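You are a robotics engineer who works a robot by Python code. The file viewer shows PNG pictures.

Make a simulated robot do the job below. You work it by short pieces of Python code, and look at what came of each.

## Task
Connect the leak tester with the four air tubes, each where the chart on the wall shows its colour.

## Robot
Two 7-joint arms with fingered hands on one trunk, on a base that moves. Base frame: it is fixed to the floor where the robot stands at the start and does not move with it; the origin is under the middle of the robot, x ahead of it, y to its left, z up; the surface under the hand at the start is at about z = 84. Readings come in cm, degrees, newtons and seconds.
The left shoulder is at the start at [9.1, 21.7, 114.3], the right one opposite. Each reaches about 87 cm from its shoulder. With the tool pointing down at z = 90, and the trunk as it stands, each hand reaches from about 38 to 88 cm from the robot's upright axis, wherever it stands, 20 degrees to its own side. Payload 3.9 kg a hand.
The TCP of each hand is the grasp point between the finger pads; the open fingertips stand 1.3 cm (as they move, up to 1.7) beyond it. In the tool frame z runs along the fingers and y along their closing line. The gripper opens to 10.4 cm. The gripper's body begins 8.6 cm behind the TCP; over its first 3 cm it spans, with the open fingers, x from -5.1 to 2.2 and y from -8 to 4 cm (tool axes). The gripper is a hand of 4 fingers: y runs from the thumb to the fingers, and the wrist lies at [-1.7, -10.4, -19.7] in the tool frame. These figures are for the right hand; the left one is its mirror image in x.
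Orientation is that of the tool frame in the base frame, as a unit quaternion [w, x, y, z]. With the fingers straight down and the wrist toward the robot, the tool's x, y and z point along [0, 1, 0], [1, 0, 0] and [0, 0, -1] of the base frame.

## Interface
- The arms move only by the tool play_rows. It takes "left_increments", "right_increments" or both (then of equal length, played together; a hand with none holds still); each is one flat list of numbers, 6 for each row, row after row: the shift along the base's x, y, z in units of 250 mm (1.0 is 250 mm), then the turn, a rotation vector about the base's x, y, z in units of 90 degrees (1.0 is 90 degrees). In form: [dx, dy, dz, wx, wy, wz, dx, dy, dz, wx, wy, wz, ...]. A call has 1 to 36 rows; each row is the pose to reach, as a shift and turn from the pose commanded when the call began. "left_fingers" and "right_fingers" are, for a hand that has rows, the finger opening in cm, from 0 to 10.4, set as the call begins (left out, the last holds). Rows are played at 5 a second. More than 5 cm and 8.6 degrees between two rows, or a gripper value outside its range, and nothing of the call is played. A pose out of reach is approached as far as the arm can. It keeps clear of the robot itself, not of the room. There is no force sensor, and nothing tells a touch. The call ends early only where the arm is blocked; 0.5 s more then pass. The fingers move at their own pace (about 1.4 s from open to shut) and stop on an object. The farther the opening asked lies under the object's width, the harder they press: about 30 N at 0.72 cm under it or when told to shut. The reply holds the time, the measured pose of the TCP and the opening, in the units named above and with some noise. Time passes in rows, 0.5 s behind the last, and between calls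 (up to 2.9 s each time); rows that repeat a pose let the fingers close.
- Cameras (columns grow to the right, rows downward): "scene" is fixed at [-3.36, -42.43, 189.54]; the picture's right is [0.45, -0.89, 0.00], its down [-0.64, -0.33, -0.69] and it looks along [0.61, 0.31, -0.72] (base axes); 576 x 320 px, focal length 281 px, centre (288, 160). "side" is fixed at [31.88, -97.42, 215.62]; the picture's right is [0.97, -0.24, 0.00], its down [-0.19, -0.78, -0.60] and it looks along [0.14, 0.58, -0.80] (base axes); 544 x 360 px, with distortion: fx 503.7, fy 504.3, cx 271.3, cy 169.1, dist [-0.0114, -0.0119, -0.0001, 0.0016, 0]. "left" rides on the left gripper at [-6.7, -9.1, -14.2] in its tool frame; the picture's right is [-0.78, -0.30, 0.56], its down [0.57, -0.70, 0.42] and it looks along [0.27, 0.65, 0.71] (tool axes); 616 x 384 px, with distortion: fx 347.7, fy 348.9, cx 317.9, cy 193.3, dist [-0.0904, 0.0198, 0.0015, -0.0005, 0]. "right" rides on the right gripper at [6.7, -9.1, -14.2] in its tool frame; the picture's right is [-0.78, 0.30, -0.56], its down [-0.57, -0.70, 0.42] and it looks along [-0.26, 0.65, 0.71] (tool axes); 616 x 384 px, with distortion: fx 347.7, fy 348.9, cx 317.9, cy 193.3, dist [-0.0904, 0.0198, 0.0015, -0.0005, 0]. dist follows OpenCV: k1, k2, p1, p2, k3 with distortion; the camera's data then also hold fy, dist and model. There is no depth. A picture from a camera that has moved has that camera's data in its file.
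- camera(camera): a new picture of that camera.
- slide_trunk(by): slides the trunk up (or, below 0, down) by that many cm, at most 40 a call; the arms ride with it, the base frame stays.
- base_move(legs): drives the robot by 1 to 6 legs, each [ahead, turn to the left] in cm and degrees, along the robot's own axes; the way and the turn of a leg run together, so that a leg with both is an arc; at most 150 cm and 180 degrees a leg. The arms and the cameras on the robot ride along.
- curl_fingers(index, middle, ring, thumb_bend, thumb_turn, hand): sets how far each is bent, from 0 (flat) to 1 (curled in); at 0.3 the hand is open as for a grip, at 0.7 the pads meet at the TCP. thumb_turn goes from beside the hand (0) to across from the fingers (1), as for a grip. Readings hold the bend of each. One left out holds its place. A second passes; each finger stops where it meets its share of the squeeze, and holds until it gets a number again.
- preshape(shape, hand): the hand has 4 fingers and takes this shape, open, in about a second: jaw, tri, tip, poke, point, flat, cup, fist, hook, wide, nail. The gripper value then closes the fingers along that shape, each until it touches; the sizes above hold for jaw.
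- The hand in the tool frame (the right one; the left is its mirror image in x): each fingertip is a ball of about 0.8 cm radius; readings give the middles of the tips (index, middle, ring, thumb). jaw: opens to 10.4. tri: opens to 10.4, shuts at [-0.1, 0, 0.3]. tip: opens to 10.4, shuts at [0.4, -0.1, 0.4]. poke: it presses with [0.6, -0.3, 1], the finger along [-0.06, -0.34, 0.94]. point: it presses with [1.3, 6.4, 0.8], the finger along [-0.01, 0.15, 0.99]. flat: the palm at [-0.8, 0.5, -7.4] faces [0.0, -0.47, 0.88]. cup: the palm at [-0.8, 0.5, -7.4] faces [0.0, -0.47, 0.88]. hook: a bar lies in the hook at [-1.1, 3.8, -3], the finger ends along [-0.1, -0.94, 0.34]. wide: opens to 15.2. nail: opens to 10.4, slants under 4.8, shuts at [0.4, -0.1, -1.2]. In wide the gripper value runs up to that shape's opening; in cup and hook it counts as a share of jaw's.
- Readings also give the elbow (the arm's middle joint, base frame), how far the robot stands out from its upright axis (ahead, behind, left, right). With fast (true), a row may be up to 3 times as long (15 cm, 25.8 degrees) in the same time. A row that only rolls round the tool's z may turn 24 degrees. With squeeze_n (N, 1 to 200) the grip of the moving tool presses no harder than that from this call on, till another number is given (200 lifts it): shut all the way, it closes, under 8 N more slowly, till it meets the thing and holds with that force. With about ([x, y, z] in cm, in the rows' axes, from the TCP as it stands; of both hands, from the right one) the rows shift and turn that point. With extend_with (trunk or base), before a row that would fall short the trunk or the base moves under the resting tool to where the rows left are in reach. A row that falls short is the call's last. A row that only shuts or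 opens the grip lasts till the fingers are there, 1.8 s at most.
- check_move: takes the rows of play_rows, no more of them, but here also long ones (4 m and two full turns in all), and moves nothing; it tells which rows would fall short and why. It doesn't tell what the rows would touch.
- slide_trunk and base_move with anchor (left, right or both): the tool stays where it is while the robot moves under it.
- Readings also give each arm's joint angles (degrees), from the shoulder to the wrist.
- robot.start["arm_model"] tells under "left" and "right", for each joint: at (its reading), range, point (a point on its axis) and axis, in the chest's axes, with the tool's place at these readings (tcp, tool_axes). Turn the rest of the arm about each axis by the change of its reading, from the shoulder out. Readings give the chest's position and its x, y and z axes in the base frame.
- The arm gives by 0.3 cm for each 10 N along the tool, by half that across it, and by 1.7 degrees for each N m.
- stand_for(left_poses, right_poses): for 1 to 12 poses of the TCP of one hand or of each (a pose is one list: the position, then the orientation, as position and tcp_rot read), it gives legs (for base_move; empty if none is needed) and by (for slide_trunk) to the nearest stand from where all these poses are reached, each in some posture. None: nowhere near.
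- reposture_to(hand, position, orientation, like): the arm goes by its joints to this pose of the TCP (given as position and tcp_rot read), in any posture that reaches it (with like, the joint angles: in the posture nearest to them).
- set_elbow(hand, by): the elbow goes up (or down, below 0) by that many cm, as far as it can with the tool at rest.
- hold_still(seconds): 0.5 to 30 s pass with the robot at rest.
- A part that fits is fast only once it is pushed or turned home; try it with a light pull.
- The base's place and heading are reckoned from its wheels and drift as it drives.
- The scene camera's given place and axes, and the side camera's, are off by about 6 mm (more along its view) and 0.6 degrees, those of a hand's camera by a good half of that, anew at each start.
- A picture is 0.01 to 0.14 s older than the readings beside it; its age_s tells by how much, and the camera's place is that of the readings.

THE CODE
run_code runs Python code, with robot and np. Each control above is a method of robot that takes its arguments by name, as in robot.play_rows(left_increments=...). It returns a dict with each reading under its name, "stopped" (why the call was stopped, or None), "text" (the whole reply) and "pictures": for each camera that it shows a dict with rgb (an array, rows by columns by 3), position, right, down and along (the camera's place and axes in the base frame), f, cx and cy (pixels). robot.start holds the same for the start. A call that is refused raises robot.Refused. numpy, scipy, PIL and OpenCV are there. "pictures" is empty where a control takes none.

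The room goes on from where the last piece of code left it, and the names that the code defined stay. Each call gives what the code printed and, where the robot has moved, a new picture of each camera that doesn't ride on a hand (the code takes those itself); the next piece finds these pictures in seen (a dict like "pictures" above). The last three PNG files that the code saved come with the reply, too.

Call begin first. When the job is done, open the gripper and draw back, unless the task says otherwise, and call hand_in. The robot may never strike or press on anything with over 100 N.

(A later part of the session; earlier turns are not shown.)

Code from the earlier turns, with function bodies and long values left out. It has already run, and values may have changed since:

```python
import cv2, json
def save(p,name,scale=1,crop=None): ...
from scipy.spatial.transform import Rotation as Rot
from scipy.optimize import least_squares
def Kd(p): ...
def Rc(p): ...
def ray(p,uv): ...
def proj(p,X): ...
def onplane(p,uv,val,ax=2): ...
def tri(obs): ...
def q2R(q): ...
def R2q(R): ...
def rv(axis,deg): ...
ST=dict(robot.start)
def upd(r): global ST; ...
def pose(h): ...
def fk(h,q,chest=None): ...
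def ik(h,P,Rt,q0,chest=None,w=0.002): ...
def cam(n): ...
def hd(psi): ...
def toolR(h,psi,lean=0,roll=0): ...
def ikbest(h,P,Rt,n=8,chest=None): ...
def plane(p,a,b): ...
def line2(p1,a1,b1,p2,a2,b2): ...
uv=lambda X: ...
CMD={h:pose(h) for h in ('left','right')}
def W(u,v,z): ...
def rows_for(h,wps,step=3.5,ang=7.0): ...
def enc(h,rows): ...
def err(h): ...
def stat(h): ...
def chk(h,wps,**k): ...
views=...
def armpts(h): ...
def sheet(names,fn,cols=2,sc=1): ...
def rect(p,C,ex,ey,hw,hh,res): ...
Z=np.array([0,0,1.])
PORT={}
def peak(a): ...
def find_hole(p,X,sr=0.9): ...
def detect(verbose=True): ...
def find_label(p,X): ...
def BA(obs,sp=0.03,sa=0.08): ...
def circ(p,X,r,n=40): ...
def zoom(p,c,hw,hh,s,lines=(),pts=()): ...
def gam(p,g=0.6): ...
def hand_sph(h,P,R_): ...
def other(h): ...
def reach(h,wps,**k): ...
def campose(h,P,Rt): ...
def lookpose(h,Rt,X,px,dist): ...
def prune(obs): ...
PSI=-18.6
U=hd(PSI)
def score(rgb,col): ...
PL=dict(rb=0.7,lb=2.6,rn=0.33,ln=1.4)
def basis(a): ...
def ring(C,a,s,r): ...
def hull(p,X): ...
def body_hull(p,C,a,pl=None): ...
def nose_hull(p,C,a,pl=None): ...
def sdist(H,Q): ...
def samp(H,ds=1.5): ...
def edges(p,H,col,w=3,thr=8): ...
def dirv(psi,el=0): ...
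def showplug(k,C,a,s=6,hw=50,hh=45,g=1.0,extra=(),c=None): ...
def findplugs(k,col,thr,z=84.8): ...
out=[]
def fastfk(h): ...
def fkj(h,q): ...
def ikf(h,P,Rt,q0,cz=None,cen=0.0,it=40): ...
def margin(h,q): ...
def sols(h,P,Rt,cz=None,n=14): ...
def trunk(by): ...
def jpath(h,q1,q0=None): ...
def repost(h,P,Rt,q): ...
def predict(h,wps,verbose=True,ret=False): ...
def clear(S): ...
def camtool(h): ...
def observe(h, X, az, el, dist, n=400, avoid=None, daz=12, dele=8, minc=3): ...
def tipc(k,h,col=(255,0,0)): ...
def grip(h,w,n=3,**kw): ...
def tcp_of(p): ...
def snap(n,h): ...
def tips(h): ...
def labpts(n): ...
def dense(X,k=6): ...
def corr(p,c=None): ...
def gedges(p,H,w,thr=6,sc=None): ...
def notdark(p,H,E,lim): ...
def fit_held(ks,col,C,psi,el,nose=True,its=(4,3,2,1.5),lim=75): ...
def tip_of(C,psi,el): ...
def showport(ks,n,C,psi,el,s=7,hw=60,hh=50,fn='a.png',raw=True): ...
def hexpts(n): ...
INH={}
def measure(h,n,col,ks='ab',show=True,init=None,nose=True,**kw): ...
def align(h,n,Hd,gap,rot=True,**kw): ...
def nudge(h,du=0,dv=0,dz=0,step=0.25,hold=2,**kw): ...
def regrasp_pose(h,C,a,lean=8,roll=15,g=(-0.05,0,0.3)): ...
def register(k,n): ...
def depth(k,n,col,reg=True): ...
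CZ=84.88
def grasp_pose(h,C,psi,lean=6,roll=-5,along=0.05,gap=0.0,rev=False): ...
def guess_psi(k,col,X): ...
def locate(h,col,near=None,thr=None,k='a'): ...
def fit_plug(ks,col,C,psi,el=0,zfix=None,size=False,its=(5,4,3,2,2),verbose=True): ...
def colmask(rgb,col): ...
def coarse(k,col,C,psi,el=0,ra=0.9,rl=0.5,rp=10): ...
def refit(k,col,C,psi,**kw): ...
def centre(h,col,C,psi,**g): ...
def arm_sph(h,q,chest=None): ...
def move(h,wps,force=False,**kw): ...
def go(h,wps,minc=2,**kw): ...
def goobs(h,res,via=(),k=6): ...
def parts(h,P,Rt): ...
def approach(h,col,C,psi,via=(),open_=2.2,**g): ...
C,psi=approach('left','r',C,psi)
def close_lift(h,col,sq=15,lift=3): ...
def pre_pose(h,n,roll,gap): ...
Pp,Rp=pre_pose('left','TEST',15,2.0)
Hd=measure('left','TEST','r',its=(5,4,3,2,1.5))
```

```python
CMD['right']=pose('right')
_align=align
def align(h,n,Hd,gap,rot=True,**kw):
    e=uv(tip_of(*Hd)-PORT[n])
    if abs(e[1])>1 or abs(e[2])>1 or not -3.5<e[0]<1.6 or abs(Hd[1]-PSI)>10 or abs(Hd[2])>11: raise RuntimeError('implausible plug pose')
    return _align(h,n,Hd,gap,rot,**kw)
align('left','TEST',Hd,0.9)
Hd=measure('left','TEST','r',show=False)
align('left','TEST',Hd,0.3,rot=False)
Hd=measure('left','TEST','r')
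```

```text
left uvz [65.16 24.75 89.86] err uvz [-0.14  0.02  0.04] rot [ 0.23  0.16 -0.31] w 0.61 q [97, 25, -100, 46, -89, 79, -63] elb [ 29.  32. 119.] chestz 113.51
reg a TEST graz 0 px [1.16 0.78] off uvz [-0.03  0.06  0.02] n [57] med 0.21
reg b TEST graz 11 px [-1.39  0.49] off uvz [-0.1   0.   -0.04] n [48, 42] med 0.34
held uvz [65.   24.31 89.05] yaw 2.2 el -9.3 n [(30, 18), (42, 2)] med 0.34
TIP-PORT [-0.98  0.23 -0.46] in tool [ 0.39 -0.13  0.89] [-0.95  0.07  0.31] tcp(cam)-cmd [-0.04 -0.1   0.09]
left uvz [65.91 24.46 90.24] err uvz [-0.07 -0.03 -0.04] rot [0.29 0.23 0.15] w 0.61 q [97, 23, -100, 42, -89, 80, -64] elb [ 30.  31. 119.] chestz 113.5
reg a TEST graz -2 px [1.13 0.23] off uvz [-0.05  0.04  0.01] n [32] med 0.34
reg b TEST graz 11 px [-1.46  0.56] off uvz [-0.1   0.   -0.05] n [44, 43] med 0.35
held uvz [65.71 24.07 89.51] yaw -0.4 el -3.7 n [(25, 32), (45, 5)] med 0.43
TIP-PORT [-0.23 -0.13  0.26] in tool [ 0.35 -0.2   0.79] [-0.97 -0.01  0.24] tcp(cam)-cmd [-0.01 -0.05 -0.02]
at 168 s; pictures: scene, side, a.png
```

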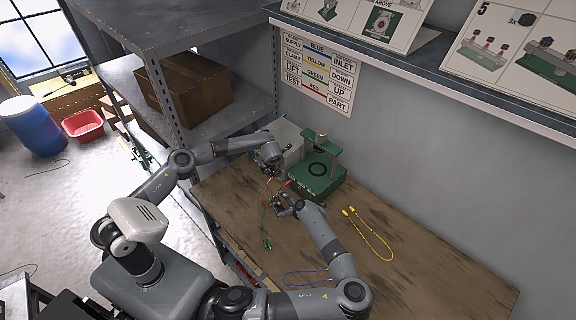

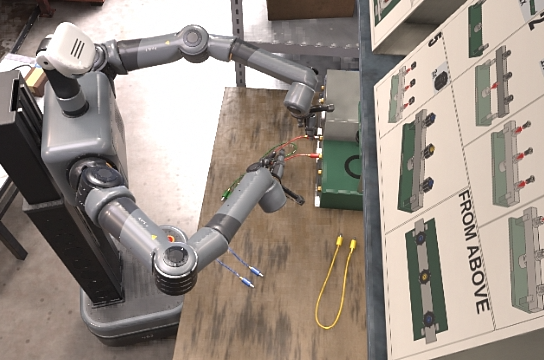

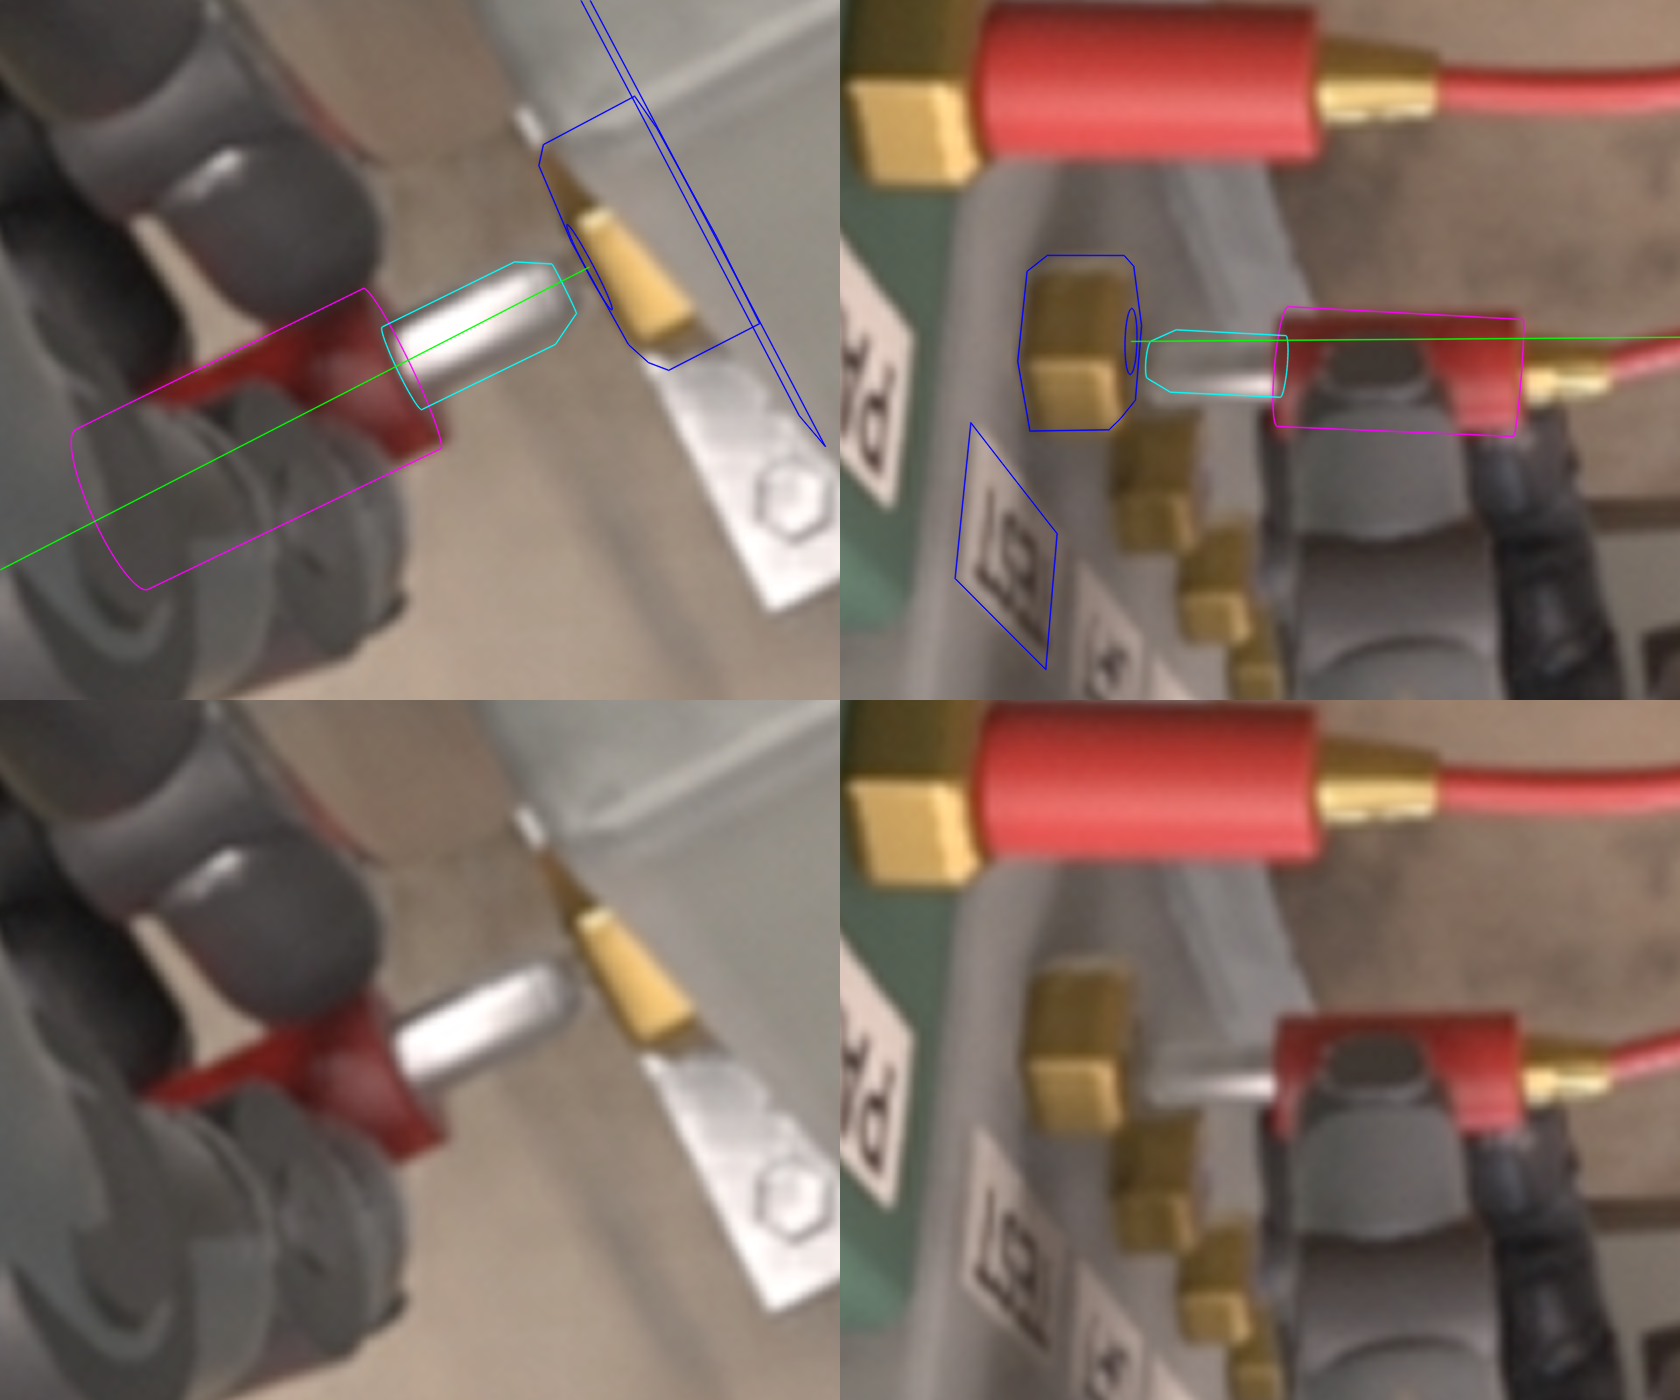

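```python
def fit_held(ks,col,C,psi,el,nose='a',its=(4,3,2,1.5),lim=75,pa=0.3):
    if nose is True: nose=ks
    if nose is False: nose=''
    ps=[corr(views[k]) for k in ks];x=np.r_[C,psi,el];x0=x.copy()
    for w in its:
        a=dirv(x[3],x[4]);EB=[];EN=[]
        for k,p in zip(ks,ps):
            H=body_hull(p,x[:3],a);Hn=nose_hull(p,x[:3],a);e=notdark(p,H,gedges(p,H,w,5,score(p['rgb'],col)),lim)
            if len(e): e=e[sdist(Hn,e)>1]
            if len(e): e=e[sdist(hull(p,np.vstack([ring(x[:3],a,-1.28,0.4),ring(x[:3],a,-2.3,0.25)])),e)>0.5]
            EB.append(e);f=p['rgb'].astype(np.float32)
            E=gedges(p,Hn,min(w,2.5),3,f[...,2]-0.85*f[...,0]) if k in nose else np.zeros((0,2))
            EN.append(E[sdist(H,E)>2] if len(E) else E)
        def f(x):
            a=dirv(x[3],x[4]);r=[(x-x0)*[.5,.5,.5,pa,pa]]
            for p,eb,en in zip(ps,EB,EN):
                if len(eb): r.append(sdist(body_hull(p,x[:3],a),eb))
                if len(en): r.append(0.7*sdist(nose_hull(p,x[:3],a),en))
            return np.concatenate(r)
        s=least_squares(f,x,loss='cauchy',f_scale=0.5*w/1.5,x_scale=[1,1,1,30,30]);x=s.x
    print('held uvz',uv(x[:3]),'yaw %.1f el %.1f'%(x[3]-PSI,x[4]),'n',[(len(a),len(b)) for a,b in zip(EB,EN)],'med %.2f'%np.median(np.abs(s.fun)))
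    return x[:3],x[3],x[4]
def measure(h,n,col,ks='ab',show=True,nose='a',keep=True,**kw):
    snap('a',h)
    if 'b' in ks: snap('b',other(h))
    for k in ks: register(k,n)
    Pt,Rt_=views['a']['tcp'];Pt=Pt+views['a']['off']
    c,a=INH[h];a=Rt_@a
    Hd=fit_held(ks,col,Pt+Rt_@c,np.degrees(np.arctan2(a[1],a[0])),np.degrees(np.arcsin(a[2])),nose=nose,**kw)
    ih=(Rt_.T@(Hd[0]-Pt),Rt_.T@dirv(*Hd[1:]));measure.Hd=Hd;measure.P=Pt
    if keep: INH[h]=ih
    print('TIP-PORT',uv(tip_of(*Hd)-PORT[n]),'in tool',ih[0],ih[1],'tcp(cam)-cmd',uv(views['a']['tcp'][0]-CMD[h][0]))
    if show: showport(ks,n,*Hd,s=7,hw=60)
    return Hd
INH['left']=(np.array([0.3,-0.19,0.82]),np.array([-0.984,-0.01,0.18]))
Hd=measure('left','TEST','r')
```

```text
reg a TEST graz -2 px [ 1.19 -0.27] off uvz [-0.06  0.01  0.01] n [26] med 0.17
reg b TEST graz 11 px [-1.41  0.51] off uvz [-0.1   0.   -0.04] n [42, 44] med 0.35
held uvz [65.71 24.04 89.52] yaw -0.1 el -1.6 n [(18, 26), (32, 0)] med 0.39
TIP-PORT [-0.23 -0.14  0.37] in tool [ 0.34 -0.2   0.78] [-0.98 -0.01  0.2 ] tcp(cam)-cmd [-0.01 -0.05 -0.02]
at 168 s; pictures: a.png
```

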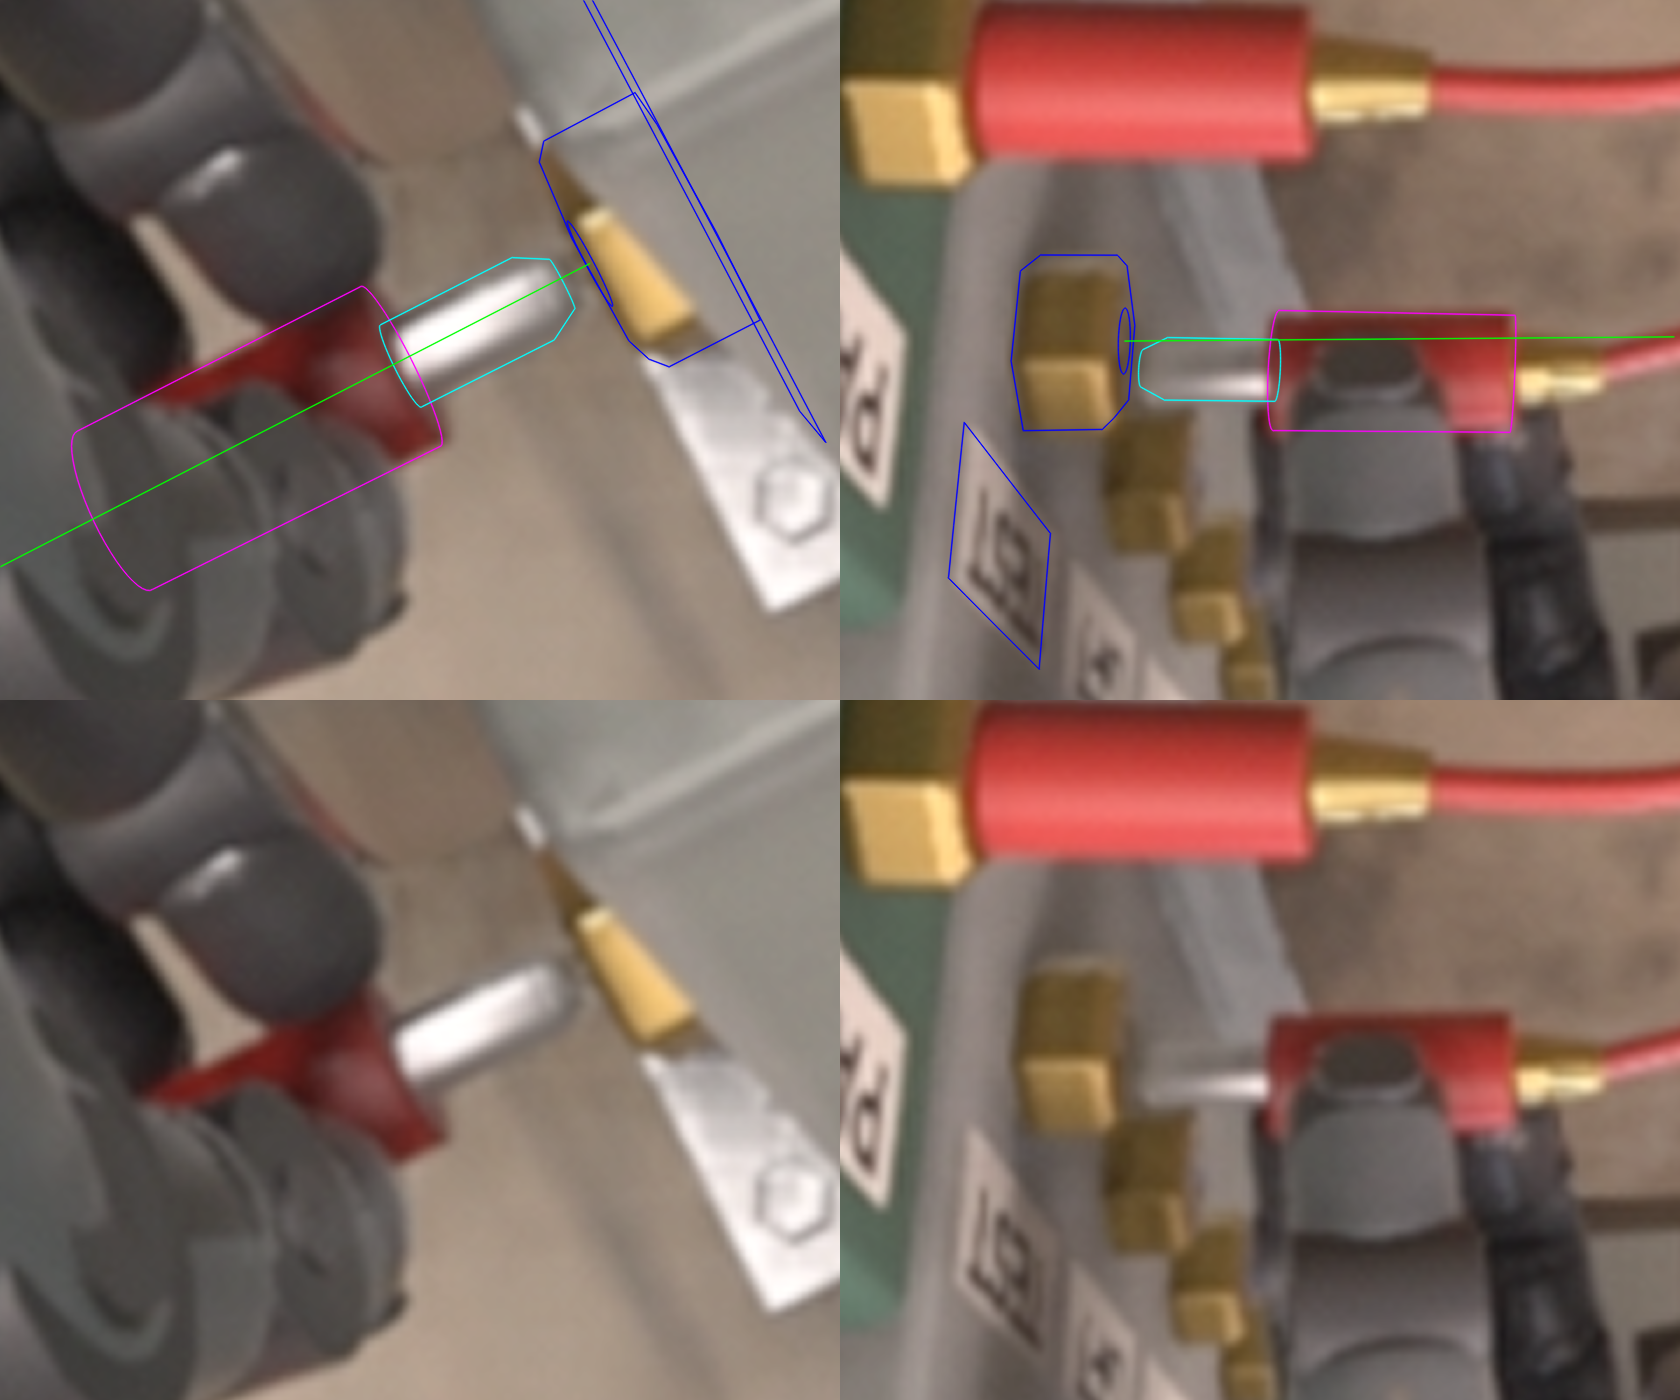

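```python
nudge('left',0,0.11,-0.39,hold=3)
Hd=measure('left','TEST','r')
```

```text
left uvz [66.   24.57 89.99] err uvz [ 0.02 -0.03  0.1 ] rot [0.29 0.23 0.15] w 0.61 q [97, 23, -100, 42, -89, 79, -64] elb [ 30.  31. 119.] chestz 113.5
reg a TEST graz -2 px [1.87 0.82] off uvz [-0.07  0.08  0.03] n [38] med 0.16
reg b TEST graz 11 px [-1.26  0.47] off uvz [-0.09  0.   -0.04] n [47, 44] med 0.35
held uvz [65.79 24.19 89.13] yaw 0.9 el -3.4 n [(14, 20), (32, 0)] med 0.27
TIP-PORT [-0.15  0.06 -0.11] in tool [ 0.21 -0.14  0.92] [-0.97  0.01  0.22] tcp(cam)-cmd [-0.07 -0.11  0.08]
at 169 s; pictures: scene, side, a.png
```

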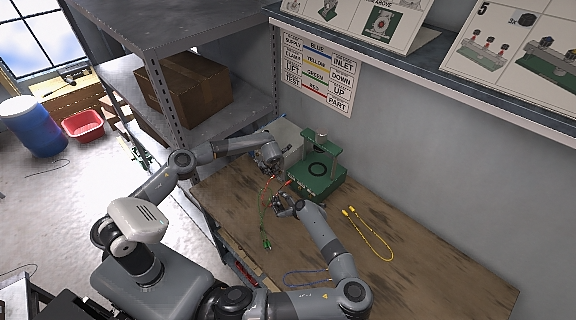

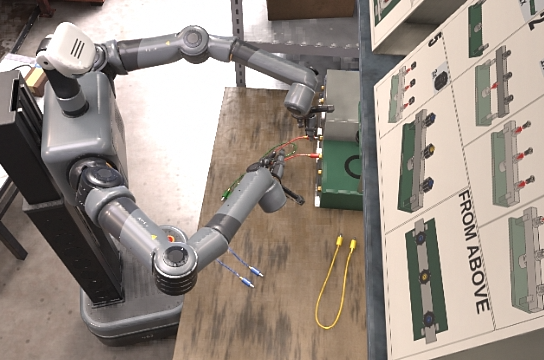

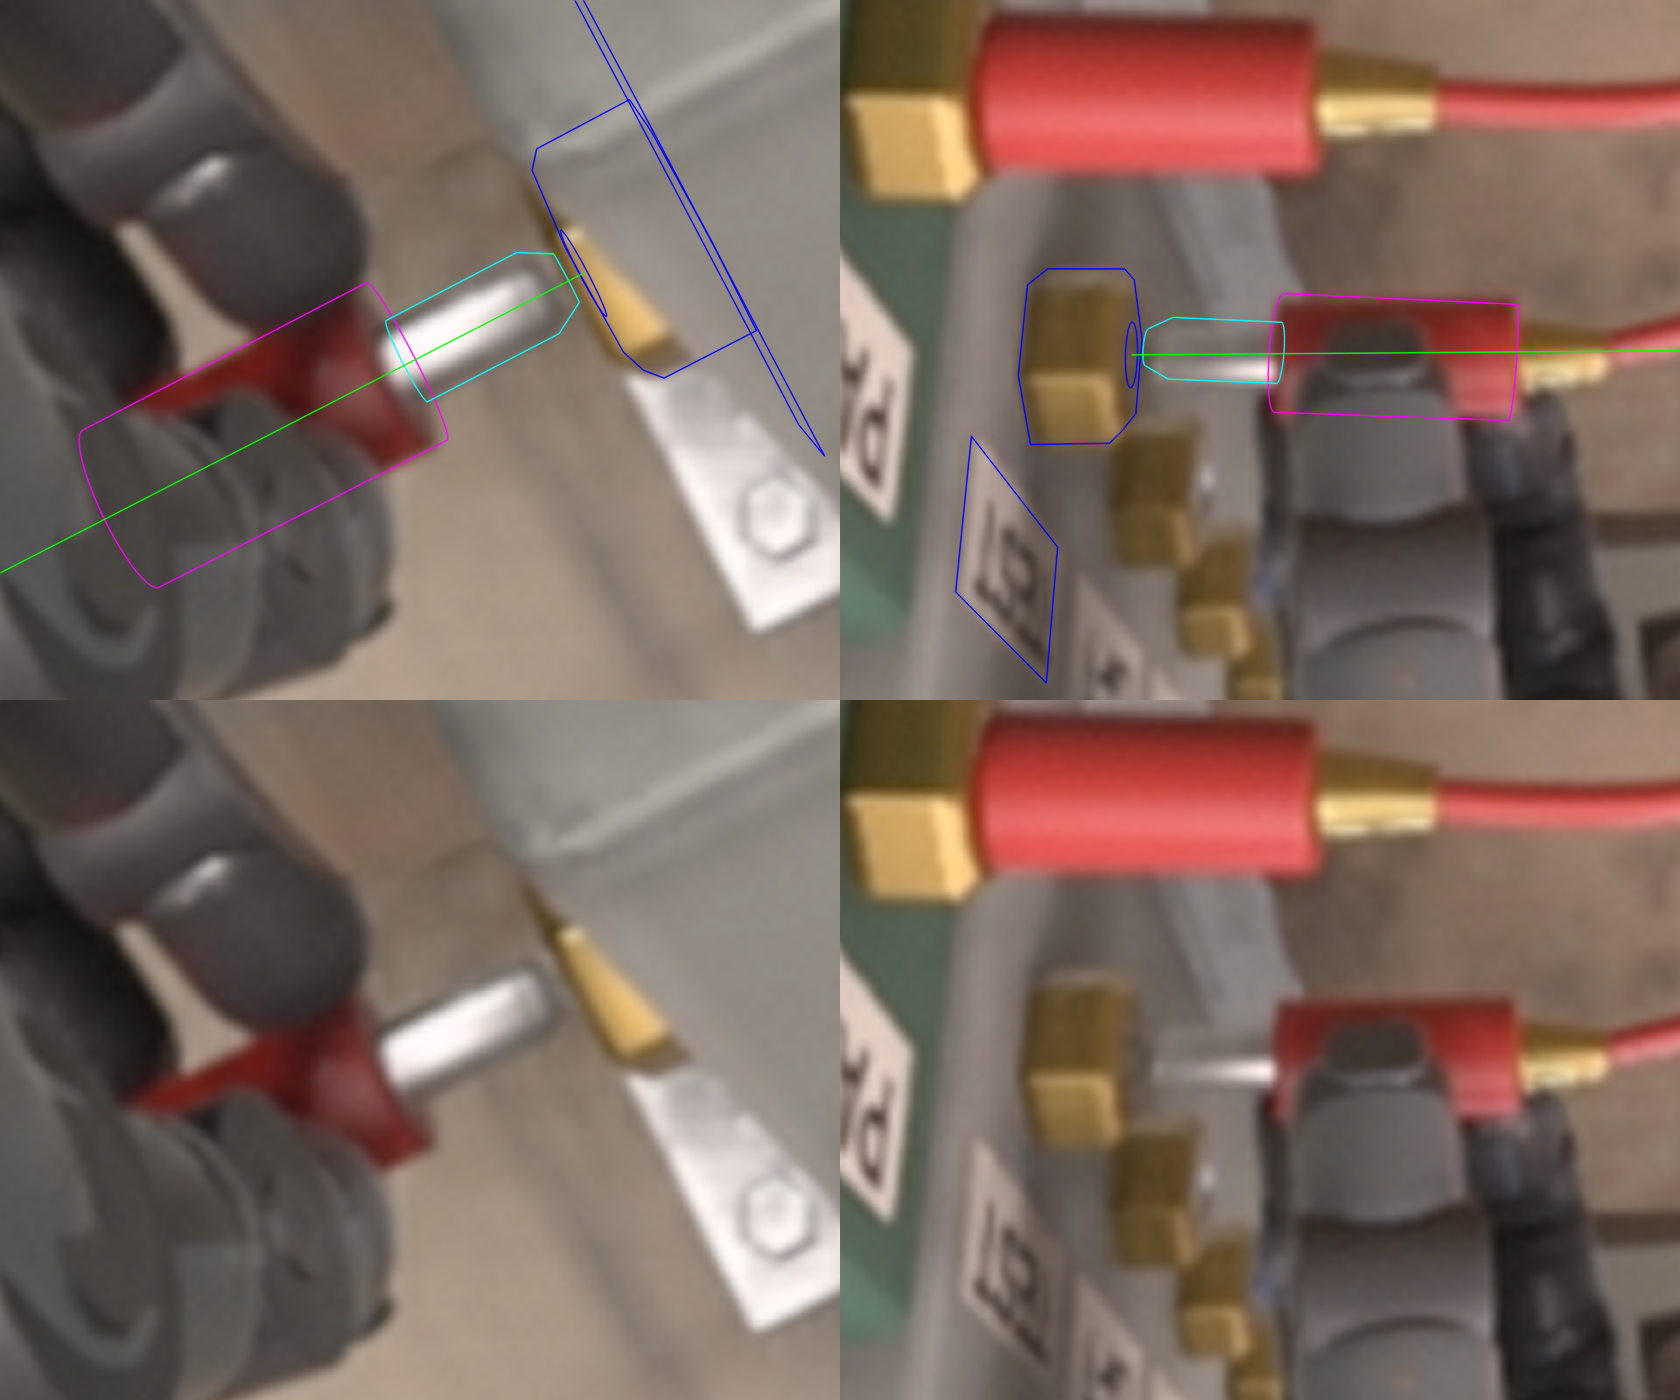

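```python
nudge('left',0.72,0,0,step=0.2)
print(ST['left_fingertips']);Hd=measure('left','TEST','r',nose=False,its=(3,2,1.5));depth('b','TEST','r',False)
```

```text
left uvz [66.56 24.59 90.02] err uvz [-0.14 -0.02  0.13] rot [0.29 0.23 0.15] w 0.01 q [96, 21, -99, 38, -89, 80, -66] elb [ 30.  31. 118.] chestz 113.5
[[-0.74, 0.46, 0.41], [1.13, 0.32, 0.3], [3.03, -0.7, -5.49], [-0.05, -0.65, 0.17]]
reg a TEST graz -4 px [-4.69  3.24] off uvz [ 0.3   0.05 -0.03] n [13] med 0.49
reg b TEST graz 11 px [-1.49  0.65] off uvz [-0.1   0.   -0.05] n [48, 42] med 0.35
held uvz [66.89 24.13 89.07] yaw 0.9 el -3.3 n [(0, 0), (0, 0)] med 0.00
TIP-PORT [ 0.95 -0.01 -0.17] in tool [ 0.21 -0.14  0.92] [-0.97  0.01  0.22] tcp(cam)-cmd [-0.07 -0.14  0.07]
DEPTH TEST b 1.66 score 2
at 171 s; pictures: scene, side, a.png
```

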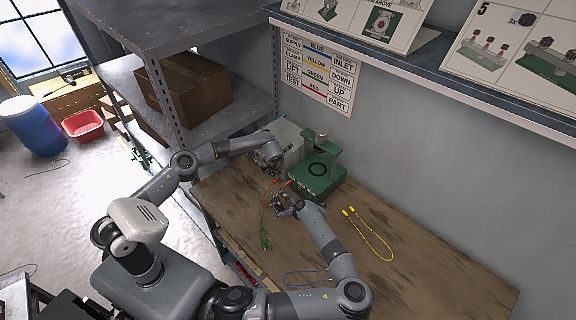

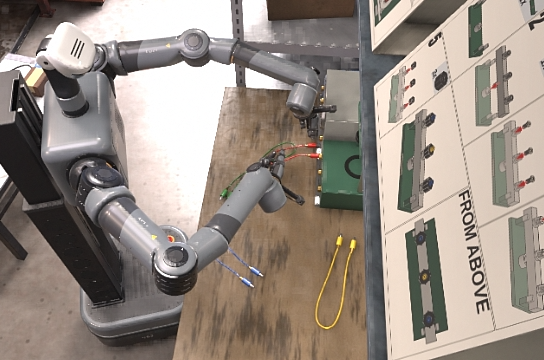

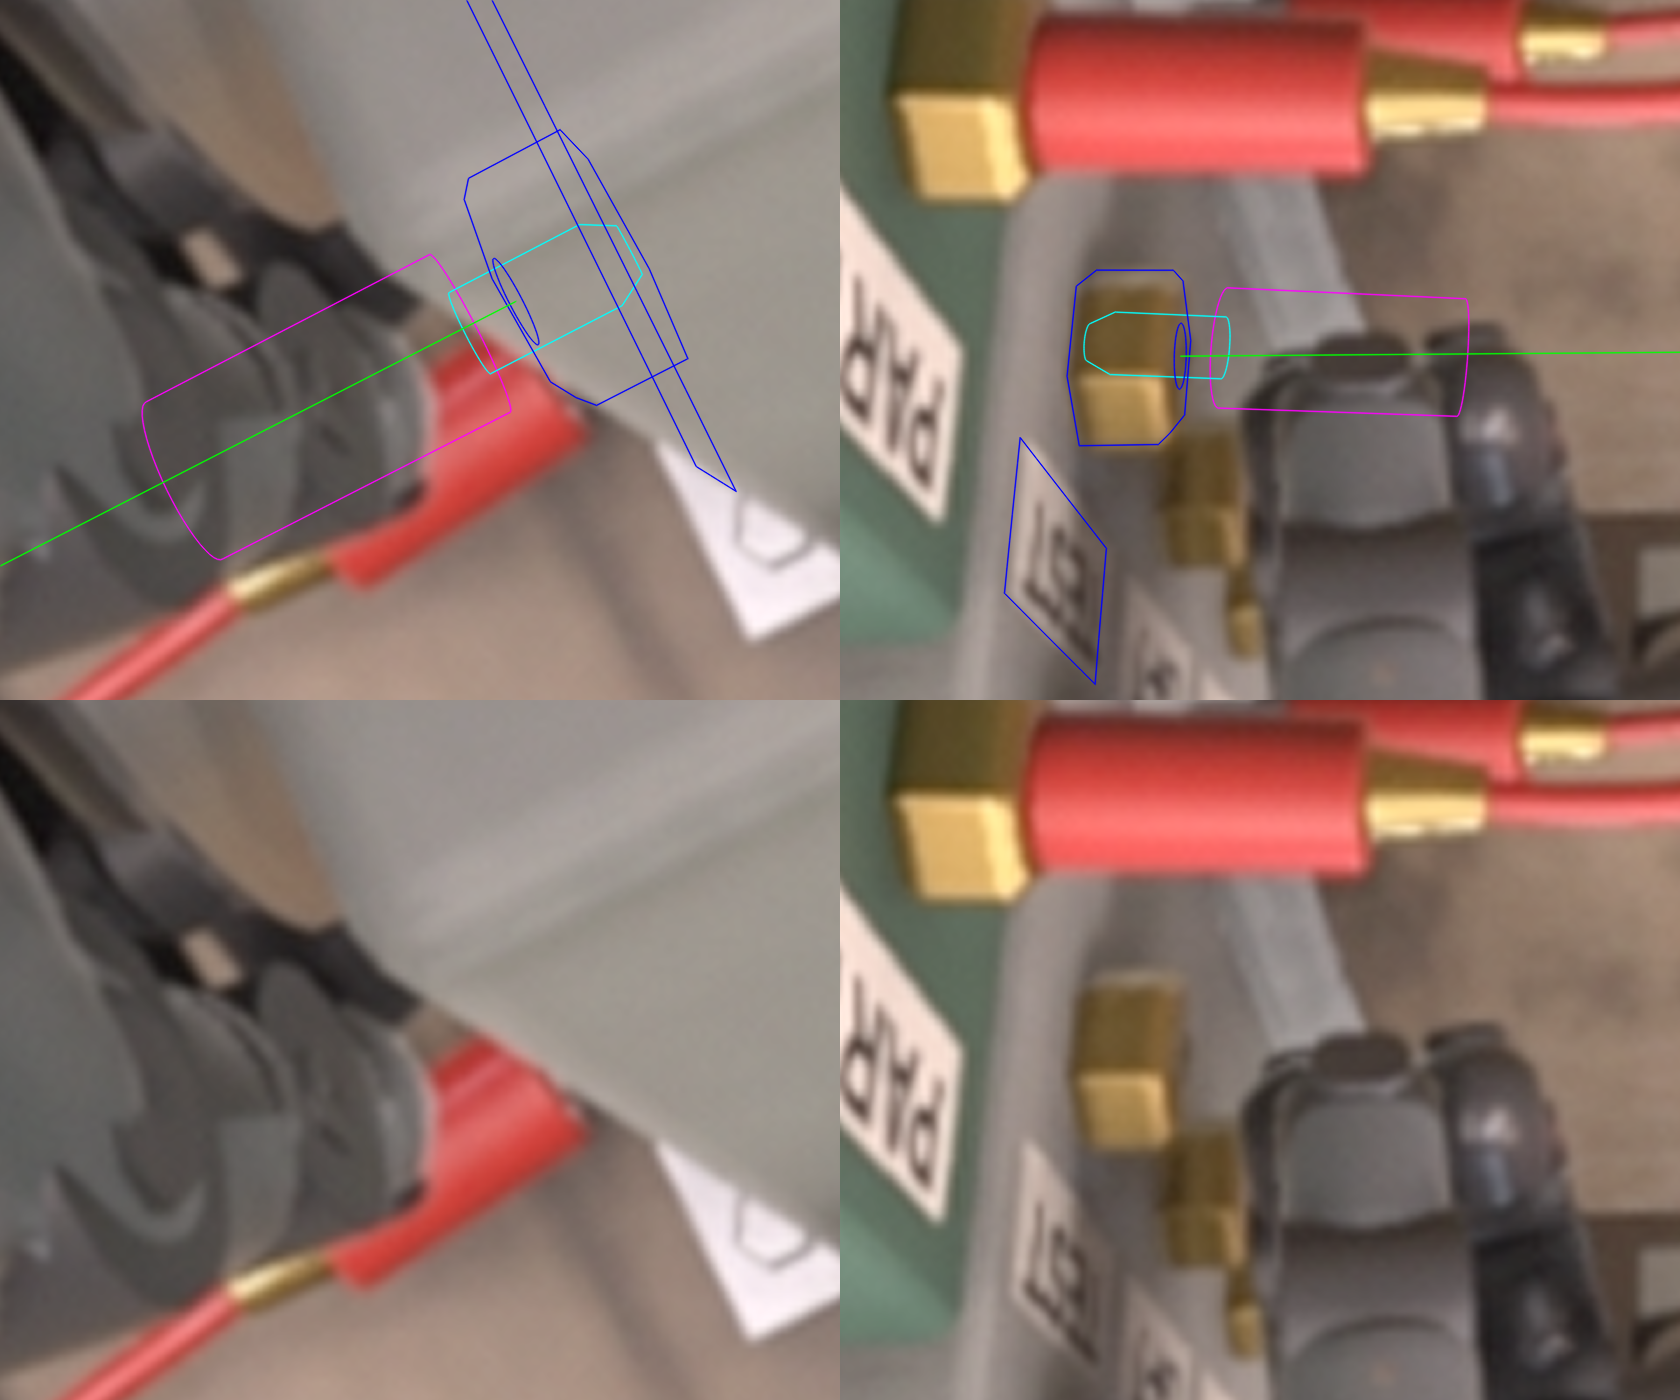

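```python
go('left',[(CMD['left'][0]-U*4+Z*2,CMD['left'][1]),(W(58,27,95),toolR('left',70,0,0))],minc=0.5,hold=2)
r=upd(robot.preshape(shape='nail',hand='left'));print(ST['left_fingertips'],ST['left_gripper_width'])
out=[]
for w in (2.6,1.4,0.5):
    grip('left',w,4);p=corr(snap('b','right'));snap('a','left');T=tips('left')
    Pt=pose('left')[0];o=np.array(p['position']);ex=np.cross(Pt-o,Z);ex/=np.linalg.norm(ex)
    out.append(rect(gam(p),Pt+Z*2,ex,-Z,5,5,0.02))
save(np.hstack(out),'a.png');sheet(['a','b'],'sheet.png')
```

```text
left clear (3.0, 'gauge', [64.0, 24.0, 103.0]) other arm 8.5 ikerr 2.41 q [ 100.   10. -147.   15.  -19.  115.   -8.]
left hand would fall short: row 11, 12, 13, 14, 15 (row 11: joint 4, 6 at its end (1 is at the shoulder); short by 0.2 cm and 3.0 degrees; no clear posture reaches the last pose from here; it does with the base 10.0 cm ahead and 0.0 to the left; it does with the tool turned by [-10.0, -28.0, 0.0] degrees about the base axes; with extend_with the robot looks for a place from which the rows are in reach)
Traceback (most recent call last):
  File "code65", line 2, in <module>
    go('left',[(CMD['left'][0]-U*4+Z*2,CMD['left'][1]),(W(58,27,95),toolR('left',70,0,0))],minc=0.5,hold=2)
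    ~~^^^^^^^^^^^^^^^^^^^^^^^^^^^^^^^^^^^^^^^^^^^^^^^^^^^^^^^^^^^^^^^^^^^^^^^^^^^^^^^^^^^^^^^^^^^^^^^^^^^^^
  File "code55", line 18, in go
    if not reach(h,wps): raise RuntimeError('NOT MOVED: reach')
                         ^^^^^^^^^^^^^^^^^^^^^^^^^^^^^^^^^^^^^^
RuntimeError: NOT MOVED: reach
at 171 s; pictures: scene, side
```

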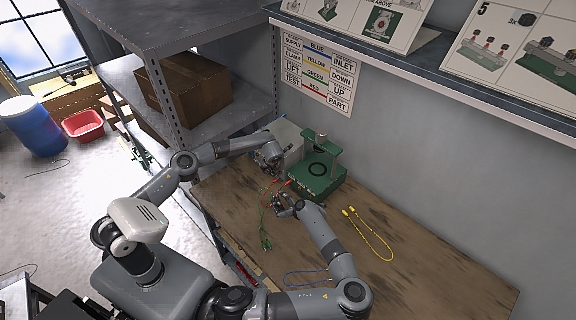

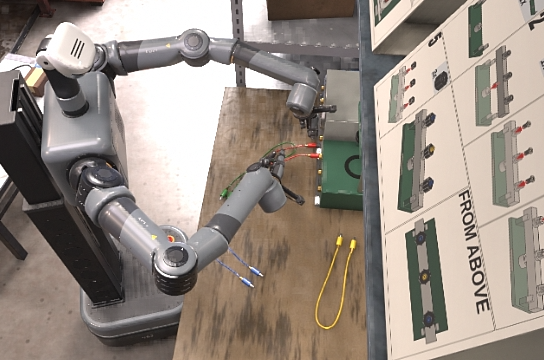

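```python
go('left',[(CMD['left'][0]-U*5+Z*2,CMD['left'][1]),(W(59,28,94),toolR('left',-100,5,5))],minc=0.5,hold=2)
r=upd(robot.preshape(shape='nail',hand='left'));print(ST['left_fingertips'],ST['left_gripper_width'])
out=[]
for w in (2.6,1.4,0.5):
    grip('left',w,4);p=corr(snap('b','right'));snap('a','left');T=tips('left')
    Pt=pose('left')[0];o=np.array(p['position']);ex=np.cross(Pt-o,Z);ex/=np.linalg.norm(ex)
    out.append(rect(gam(p),Pt+Z*2,ex,-Z,5,5,0.02))
save(np.hstack(out),'a.png');sheet(['a','b'],'sheet.png')
```

```text
left clear (2.6, 'gauge', [65.0, 29.0, 93.0]) other arm 8.1 ikerr 0.01 q [  95.   56.  -94.   80.  -89.   49. -141.]
left uvz [58.88 27.96 93.94] err uvz [-0.12 -0.04 -0.06] rot [ 0.23  0.07 -0.15] w 0.01 q [95, 58, -95, 82, -89, 49, -140] elb [ 20.  45. 122.] chestz 113.5
[[-1.18, 5.29, 0.52], [1.07, -0.36, -4.68], [3.0, -0.61, -5.67], [0.02, -5.69, 0.23]] 9.45
left uvz [58.88 27.96 93.95] err uvz [-0.12 -0.04 -0.05] rot [ 0.08  0.03 -0.05] w 2.52 q [95, 58, -95, 82, -89, 49, -140] elb [ 20.  45. 122.] chestz 113.5
[[-0.89, 2.05, -1.22], [1.14, -0.3, -4.62], [2.99, -0.62, -5.37], [-0.08, -2.14, -1.3]] [0.71, 0.93, 0.95, 0.5, 1.0]
left uvz [58.88 27.96 93.95] err uvz [-0.12 -0.04 -0.05] rot [ 0.08  0.03 -0.05] w 1.33 q [95, 58, -95, 82, -89, 49, -140] elb [ 20.  45. 122.] chestz 113.5
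[[-0.79, 1.38, -1.25], [1.14, -0.3, -4.62], [2.99, -0.62, -5.37], [-0.14, -1.64, -1.33]] [0.73, 0.93, 0.95, 0.5, 1.0]
left uvz [58.88 27.96 93.95] err uvz [-0.12 -0.04 -0.05] rot [ 0.08  0.03 -0.05] w 0.54 q [95, 58, -95, 82, -89, 49, -140] elb [ 20.  45. 122.] chestz 113.5
[[-0.82, 0.94, -1.22], [1.14, -0.3, -4.62], [2.99, -0.62, -5.37], [-0.11, -1.14, -1.26]] [0.75, 0.93, 0.95, 0.5, 1.0]
at 181 s; pictures: scene, side, a.png, sheet.png
```

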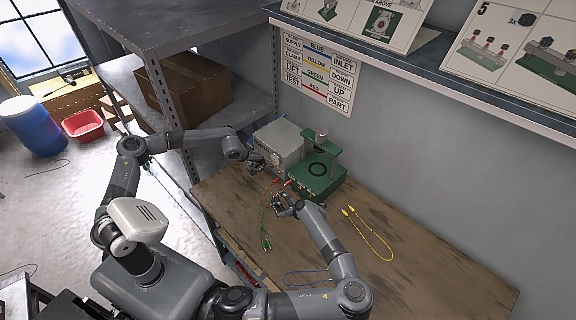

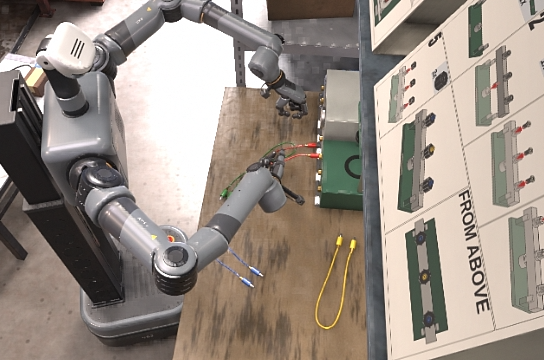

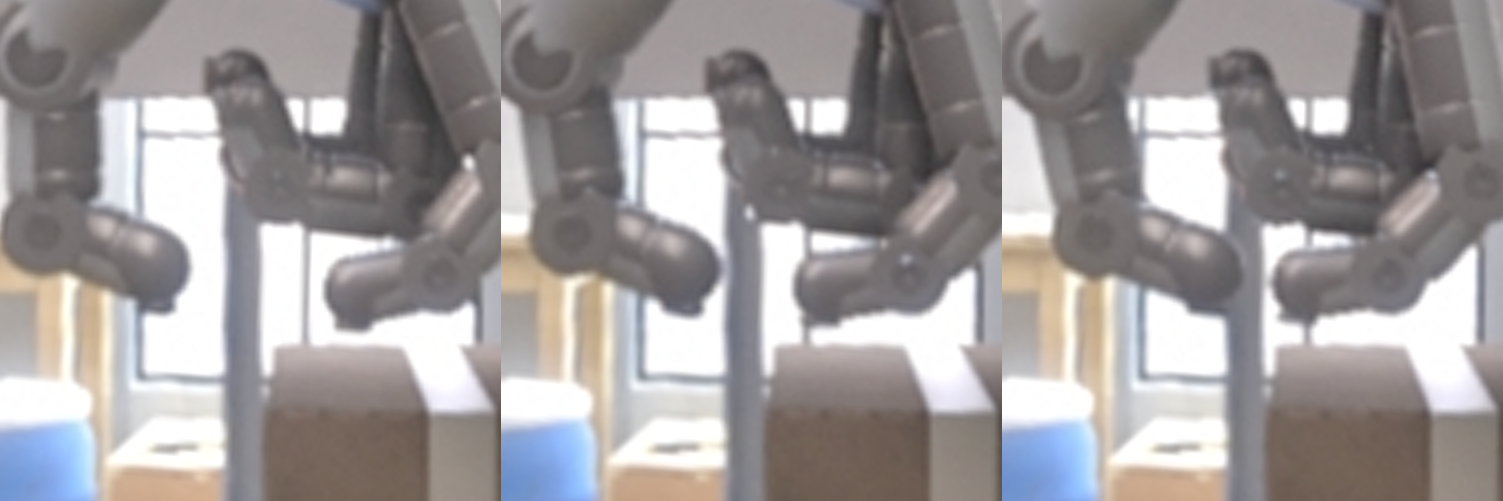

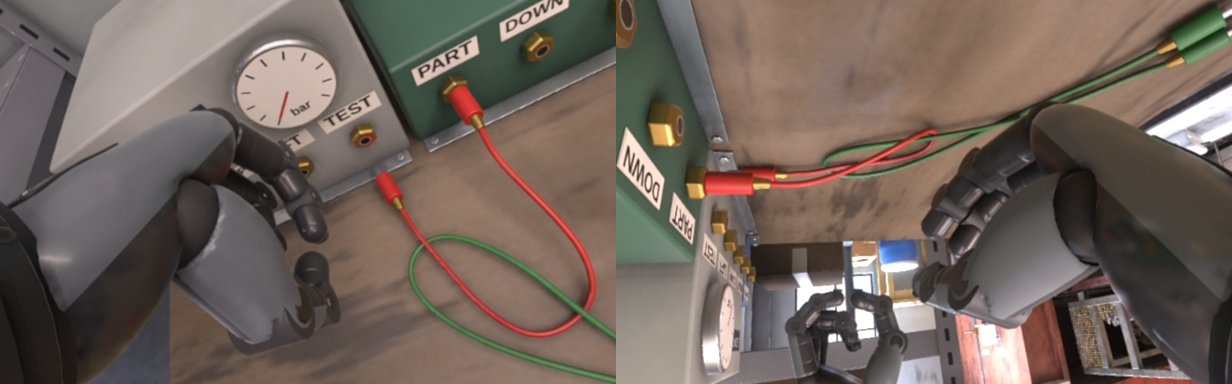

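```python
Cr,psir=locate('left','r',near=W(65,24,85),k='lr1');save(showplug('lr1',Cr,hd(psir),7,50,50,0.7),'g.png')
r=upd(robot.preshape(shape='tri',hand='left'));grip('left',1.2,6)
# face the observer squarely along the tool's x
o=np.array(corr(snap('b','right'))['position']);Pt=W(60,24,93.5);d=o-Pt;az=np.degrees(np.arctan2(d[1],d[0]));el=np.degrees(np.arcsin(d[2]/np.linalg.norm(d)));print(az,el)
go('left',[(Pt,toolR('left',az,el,0))],hold=3,minc=1)
p=corr(snap('b','right'));Pt,R_=snap('a','left')['tcp'];T=np.array(ST['left_fingertips'])
im=rect(gam(p),Pt,R_[:,1],R_[:,2],4,3,0.008).copy()
for t in T[[0,1,3]]: cv2.circle(im,(int((t[1]+4)/0.008),int((t[2]+3)/0.008)),100,(255,0,0),1)
for z in np.arange(-1,2.1,0.5): cv2.line(im,(0,int((z+3)/0.008)),(1000,int((z+3)/0.008)),(0,255,0) if z==1 else (0,120,255),1)
save(im,'a.png');print(T)
```

```text
lr1 r [464.21 102.32] 753 [71.05 15.72 84.88]
lr1 r [387.57 185.95] 499 [66.79 24.37 84.88]
lr1 r [567.  230.5] 106 [58.11 14.64 84.88]
lr1 r [581.71 251.89] 254 [56.56 14.59 84.88]
lr1 r [591.14 284.97] 304 [54.59 15.15 84.88]
lr1 r [555.5 330.5] 82 [52.89 18.17 84.88]
r uvz [66.59 24.36 84.88] psi -10.8 el -0.0 n [48] med 0.22
left uvz [58.88 27.96 93.95] err uvz [-0.12 -0.04 -0.05] rot [ 0.08  0.03 -0.05] w 1.17 q [95, 58, -95, 82, -89, 49, -140] elb [ 20.  45. 122.] chestz 113.5
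[[-0.83, 1.41, 0.37], [1.08, 1.27, 0.34], [2.99, -0.62, -5.37], [0.07, -1.49, 0.31]] [0.65, 0.66, 0.95, 0.65, 1.0]
-101.72235842688073 10.426477119203586
left clear (3.2, 'gauge', [64.0, 24.0, 97.0]) other arm 10.0 ikerr 0.0 q [  94.   55.  -94.   83.  -92.   41. -135.]
left uvz [59.87 23.95 93.53] err uvz [-0.13 -0.05  0.03] rot [ 0.07 -0.   -0.09] w 1.17 q [93, 57, -94, 85, -93, 42, -134] elb [ 21.  45. 121.] chestz 113.5
[[-0.83  1.41  0.37]
 [ 1.08  1.27  0.34]
 [ 2.99 -0.62 -5.37]
 [ 0.07 -1.49  0.31]]
at 187 s; pictures: scene, side, g.png, a.png
```

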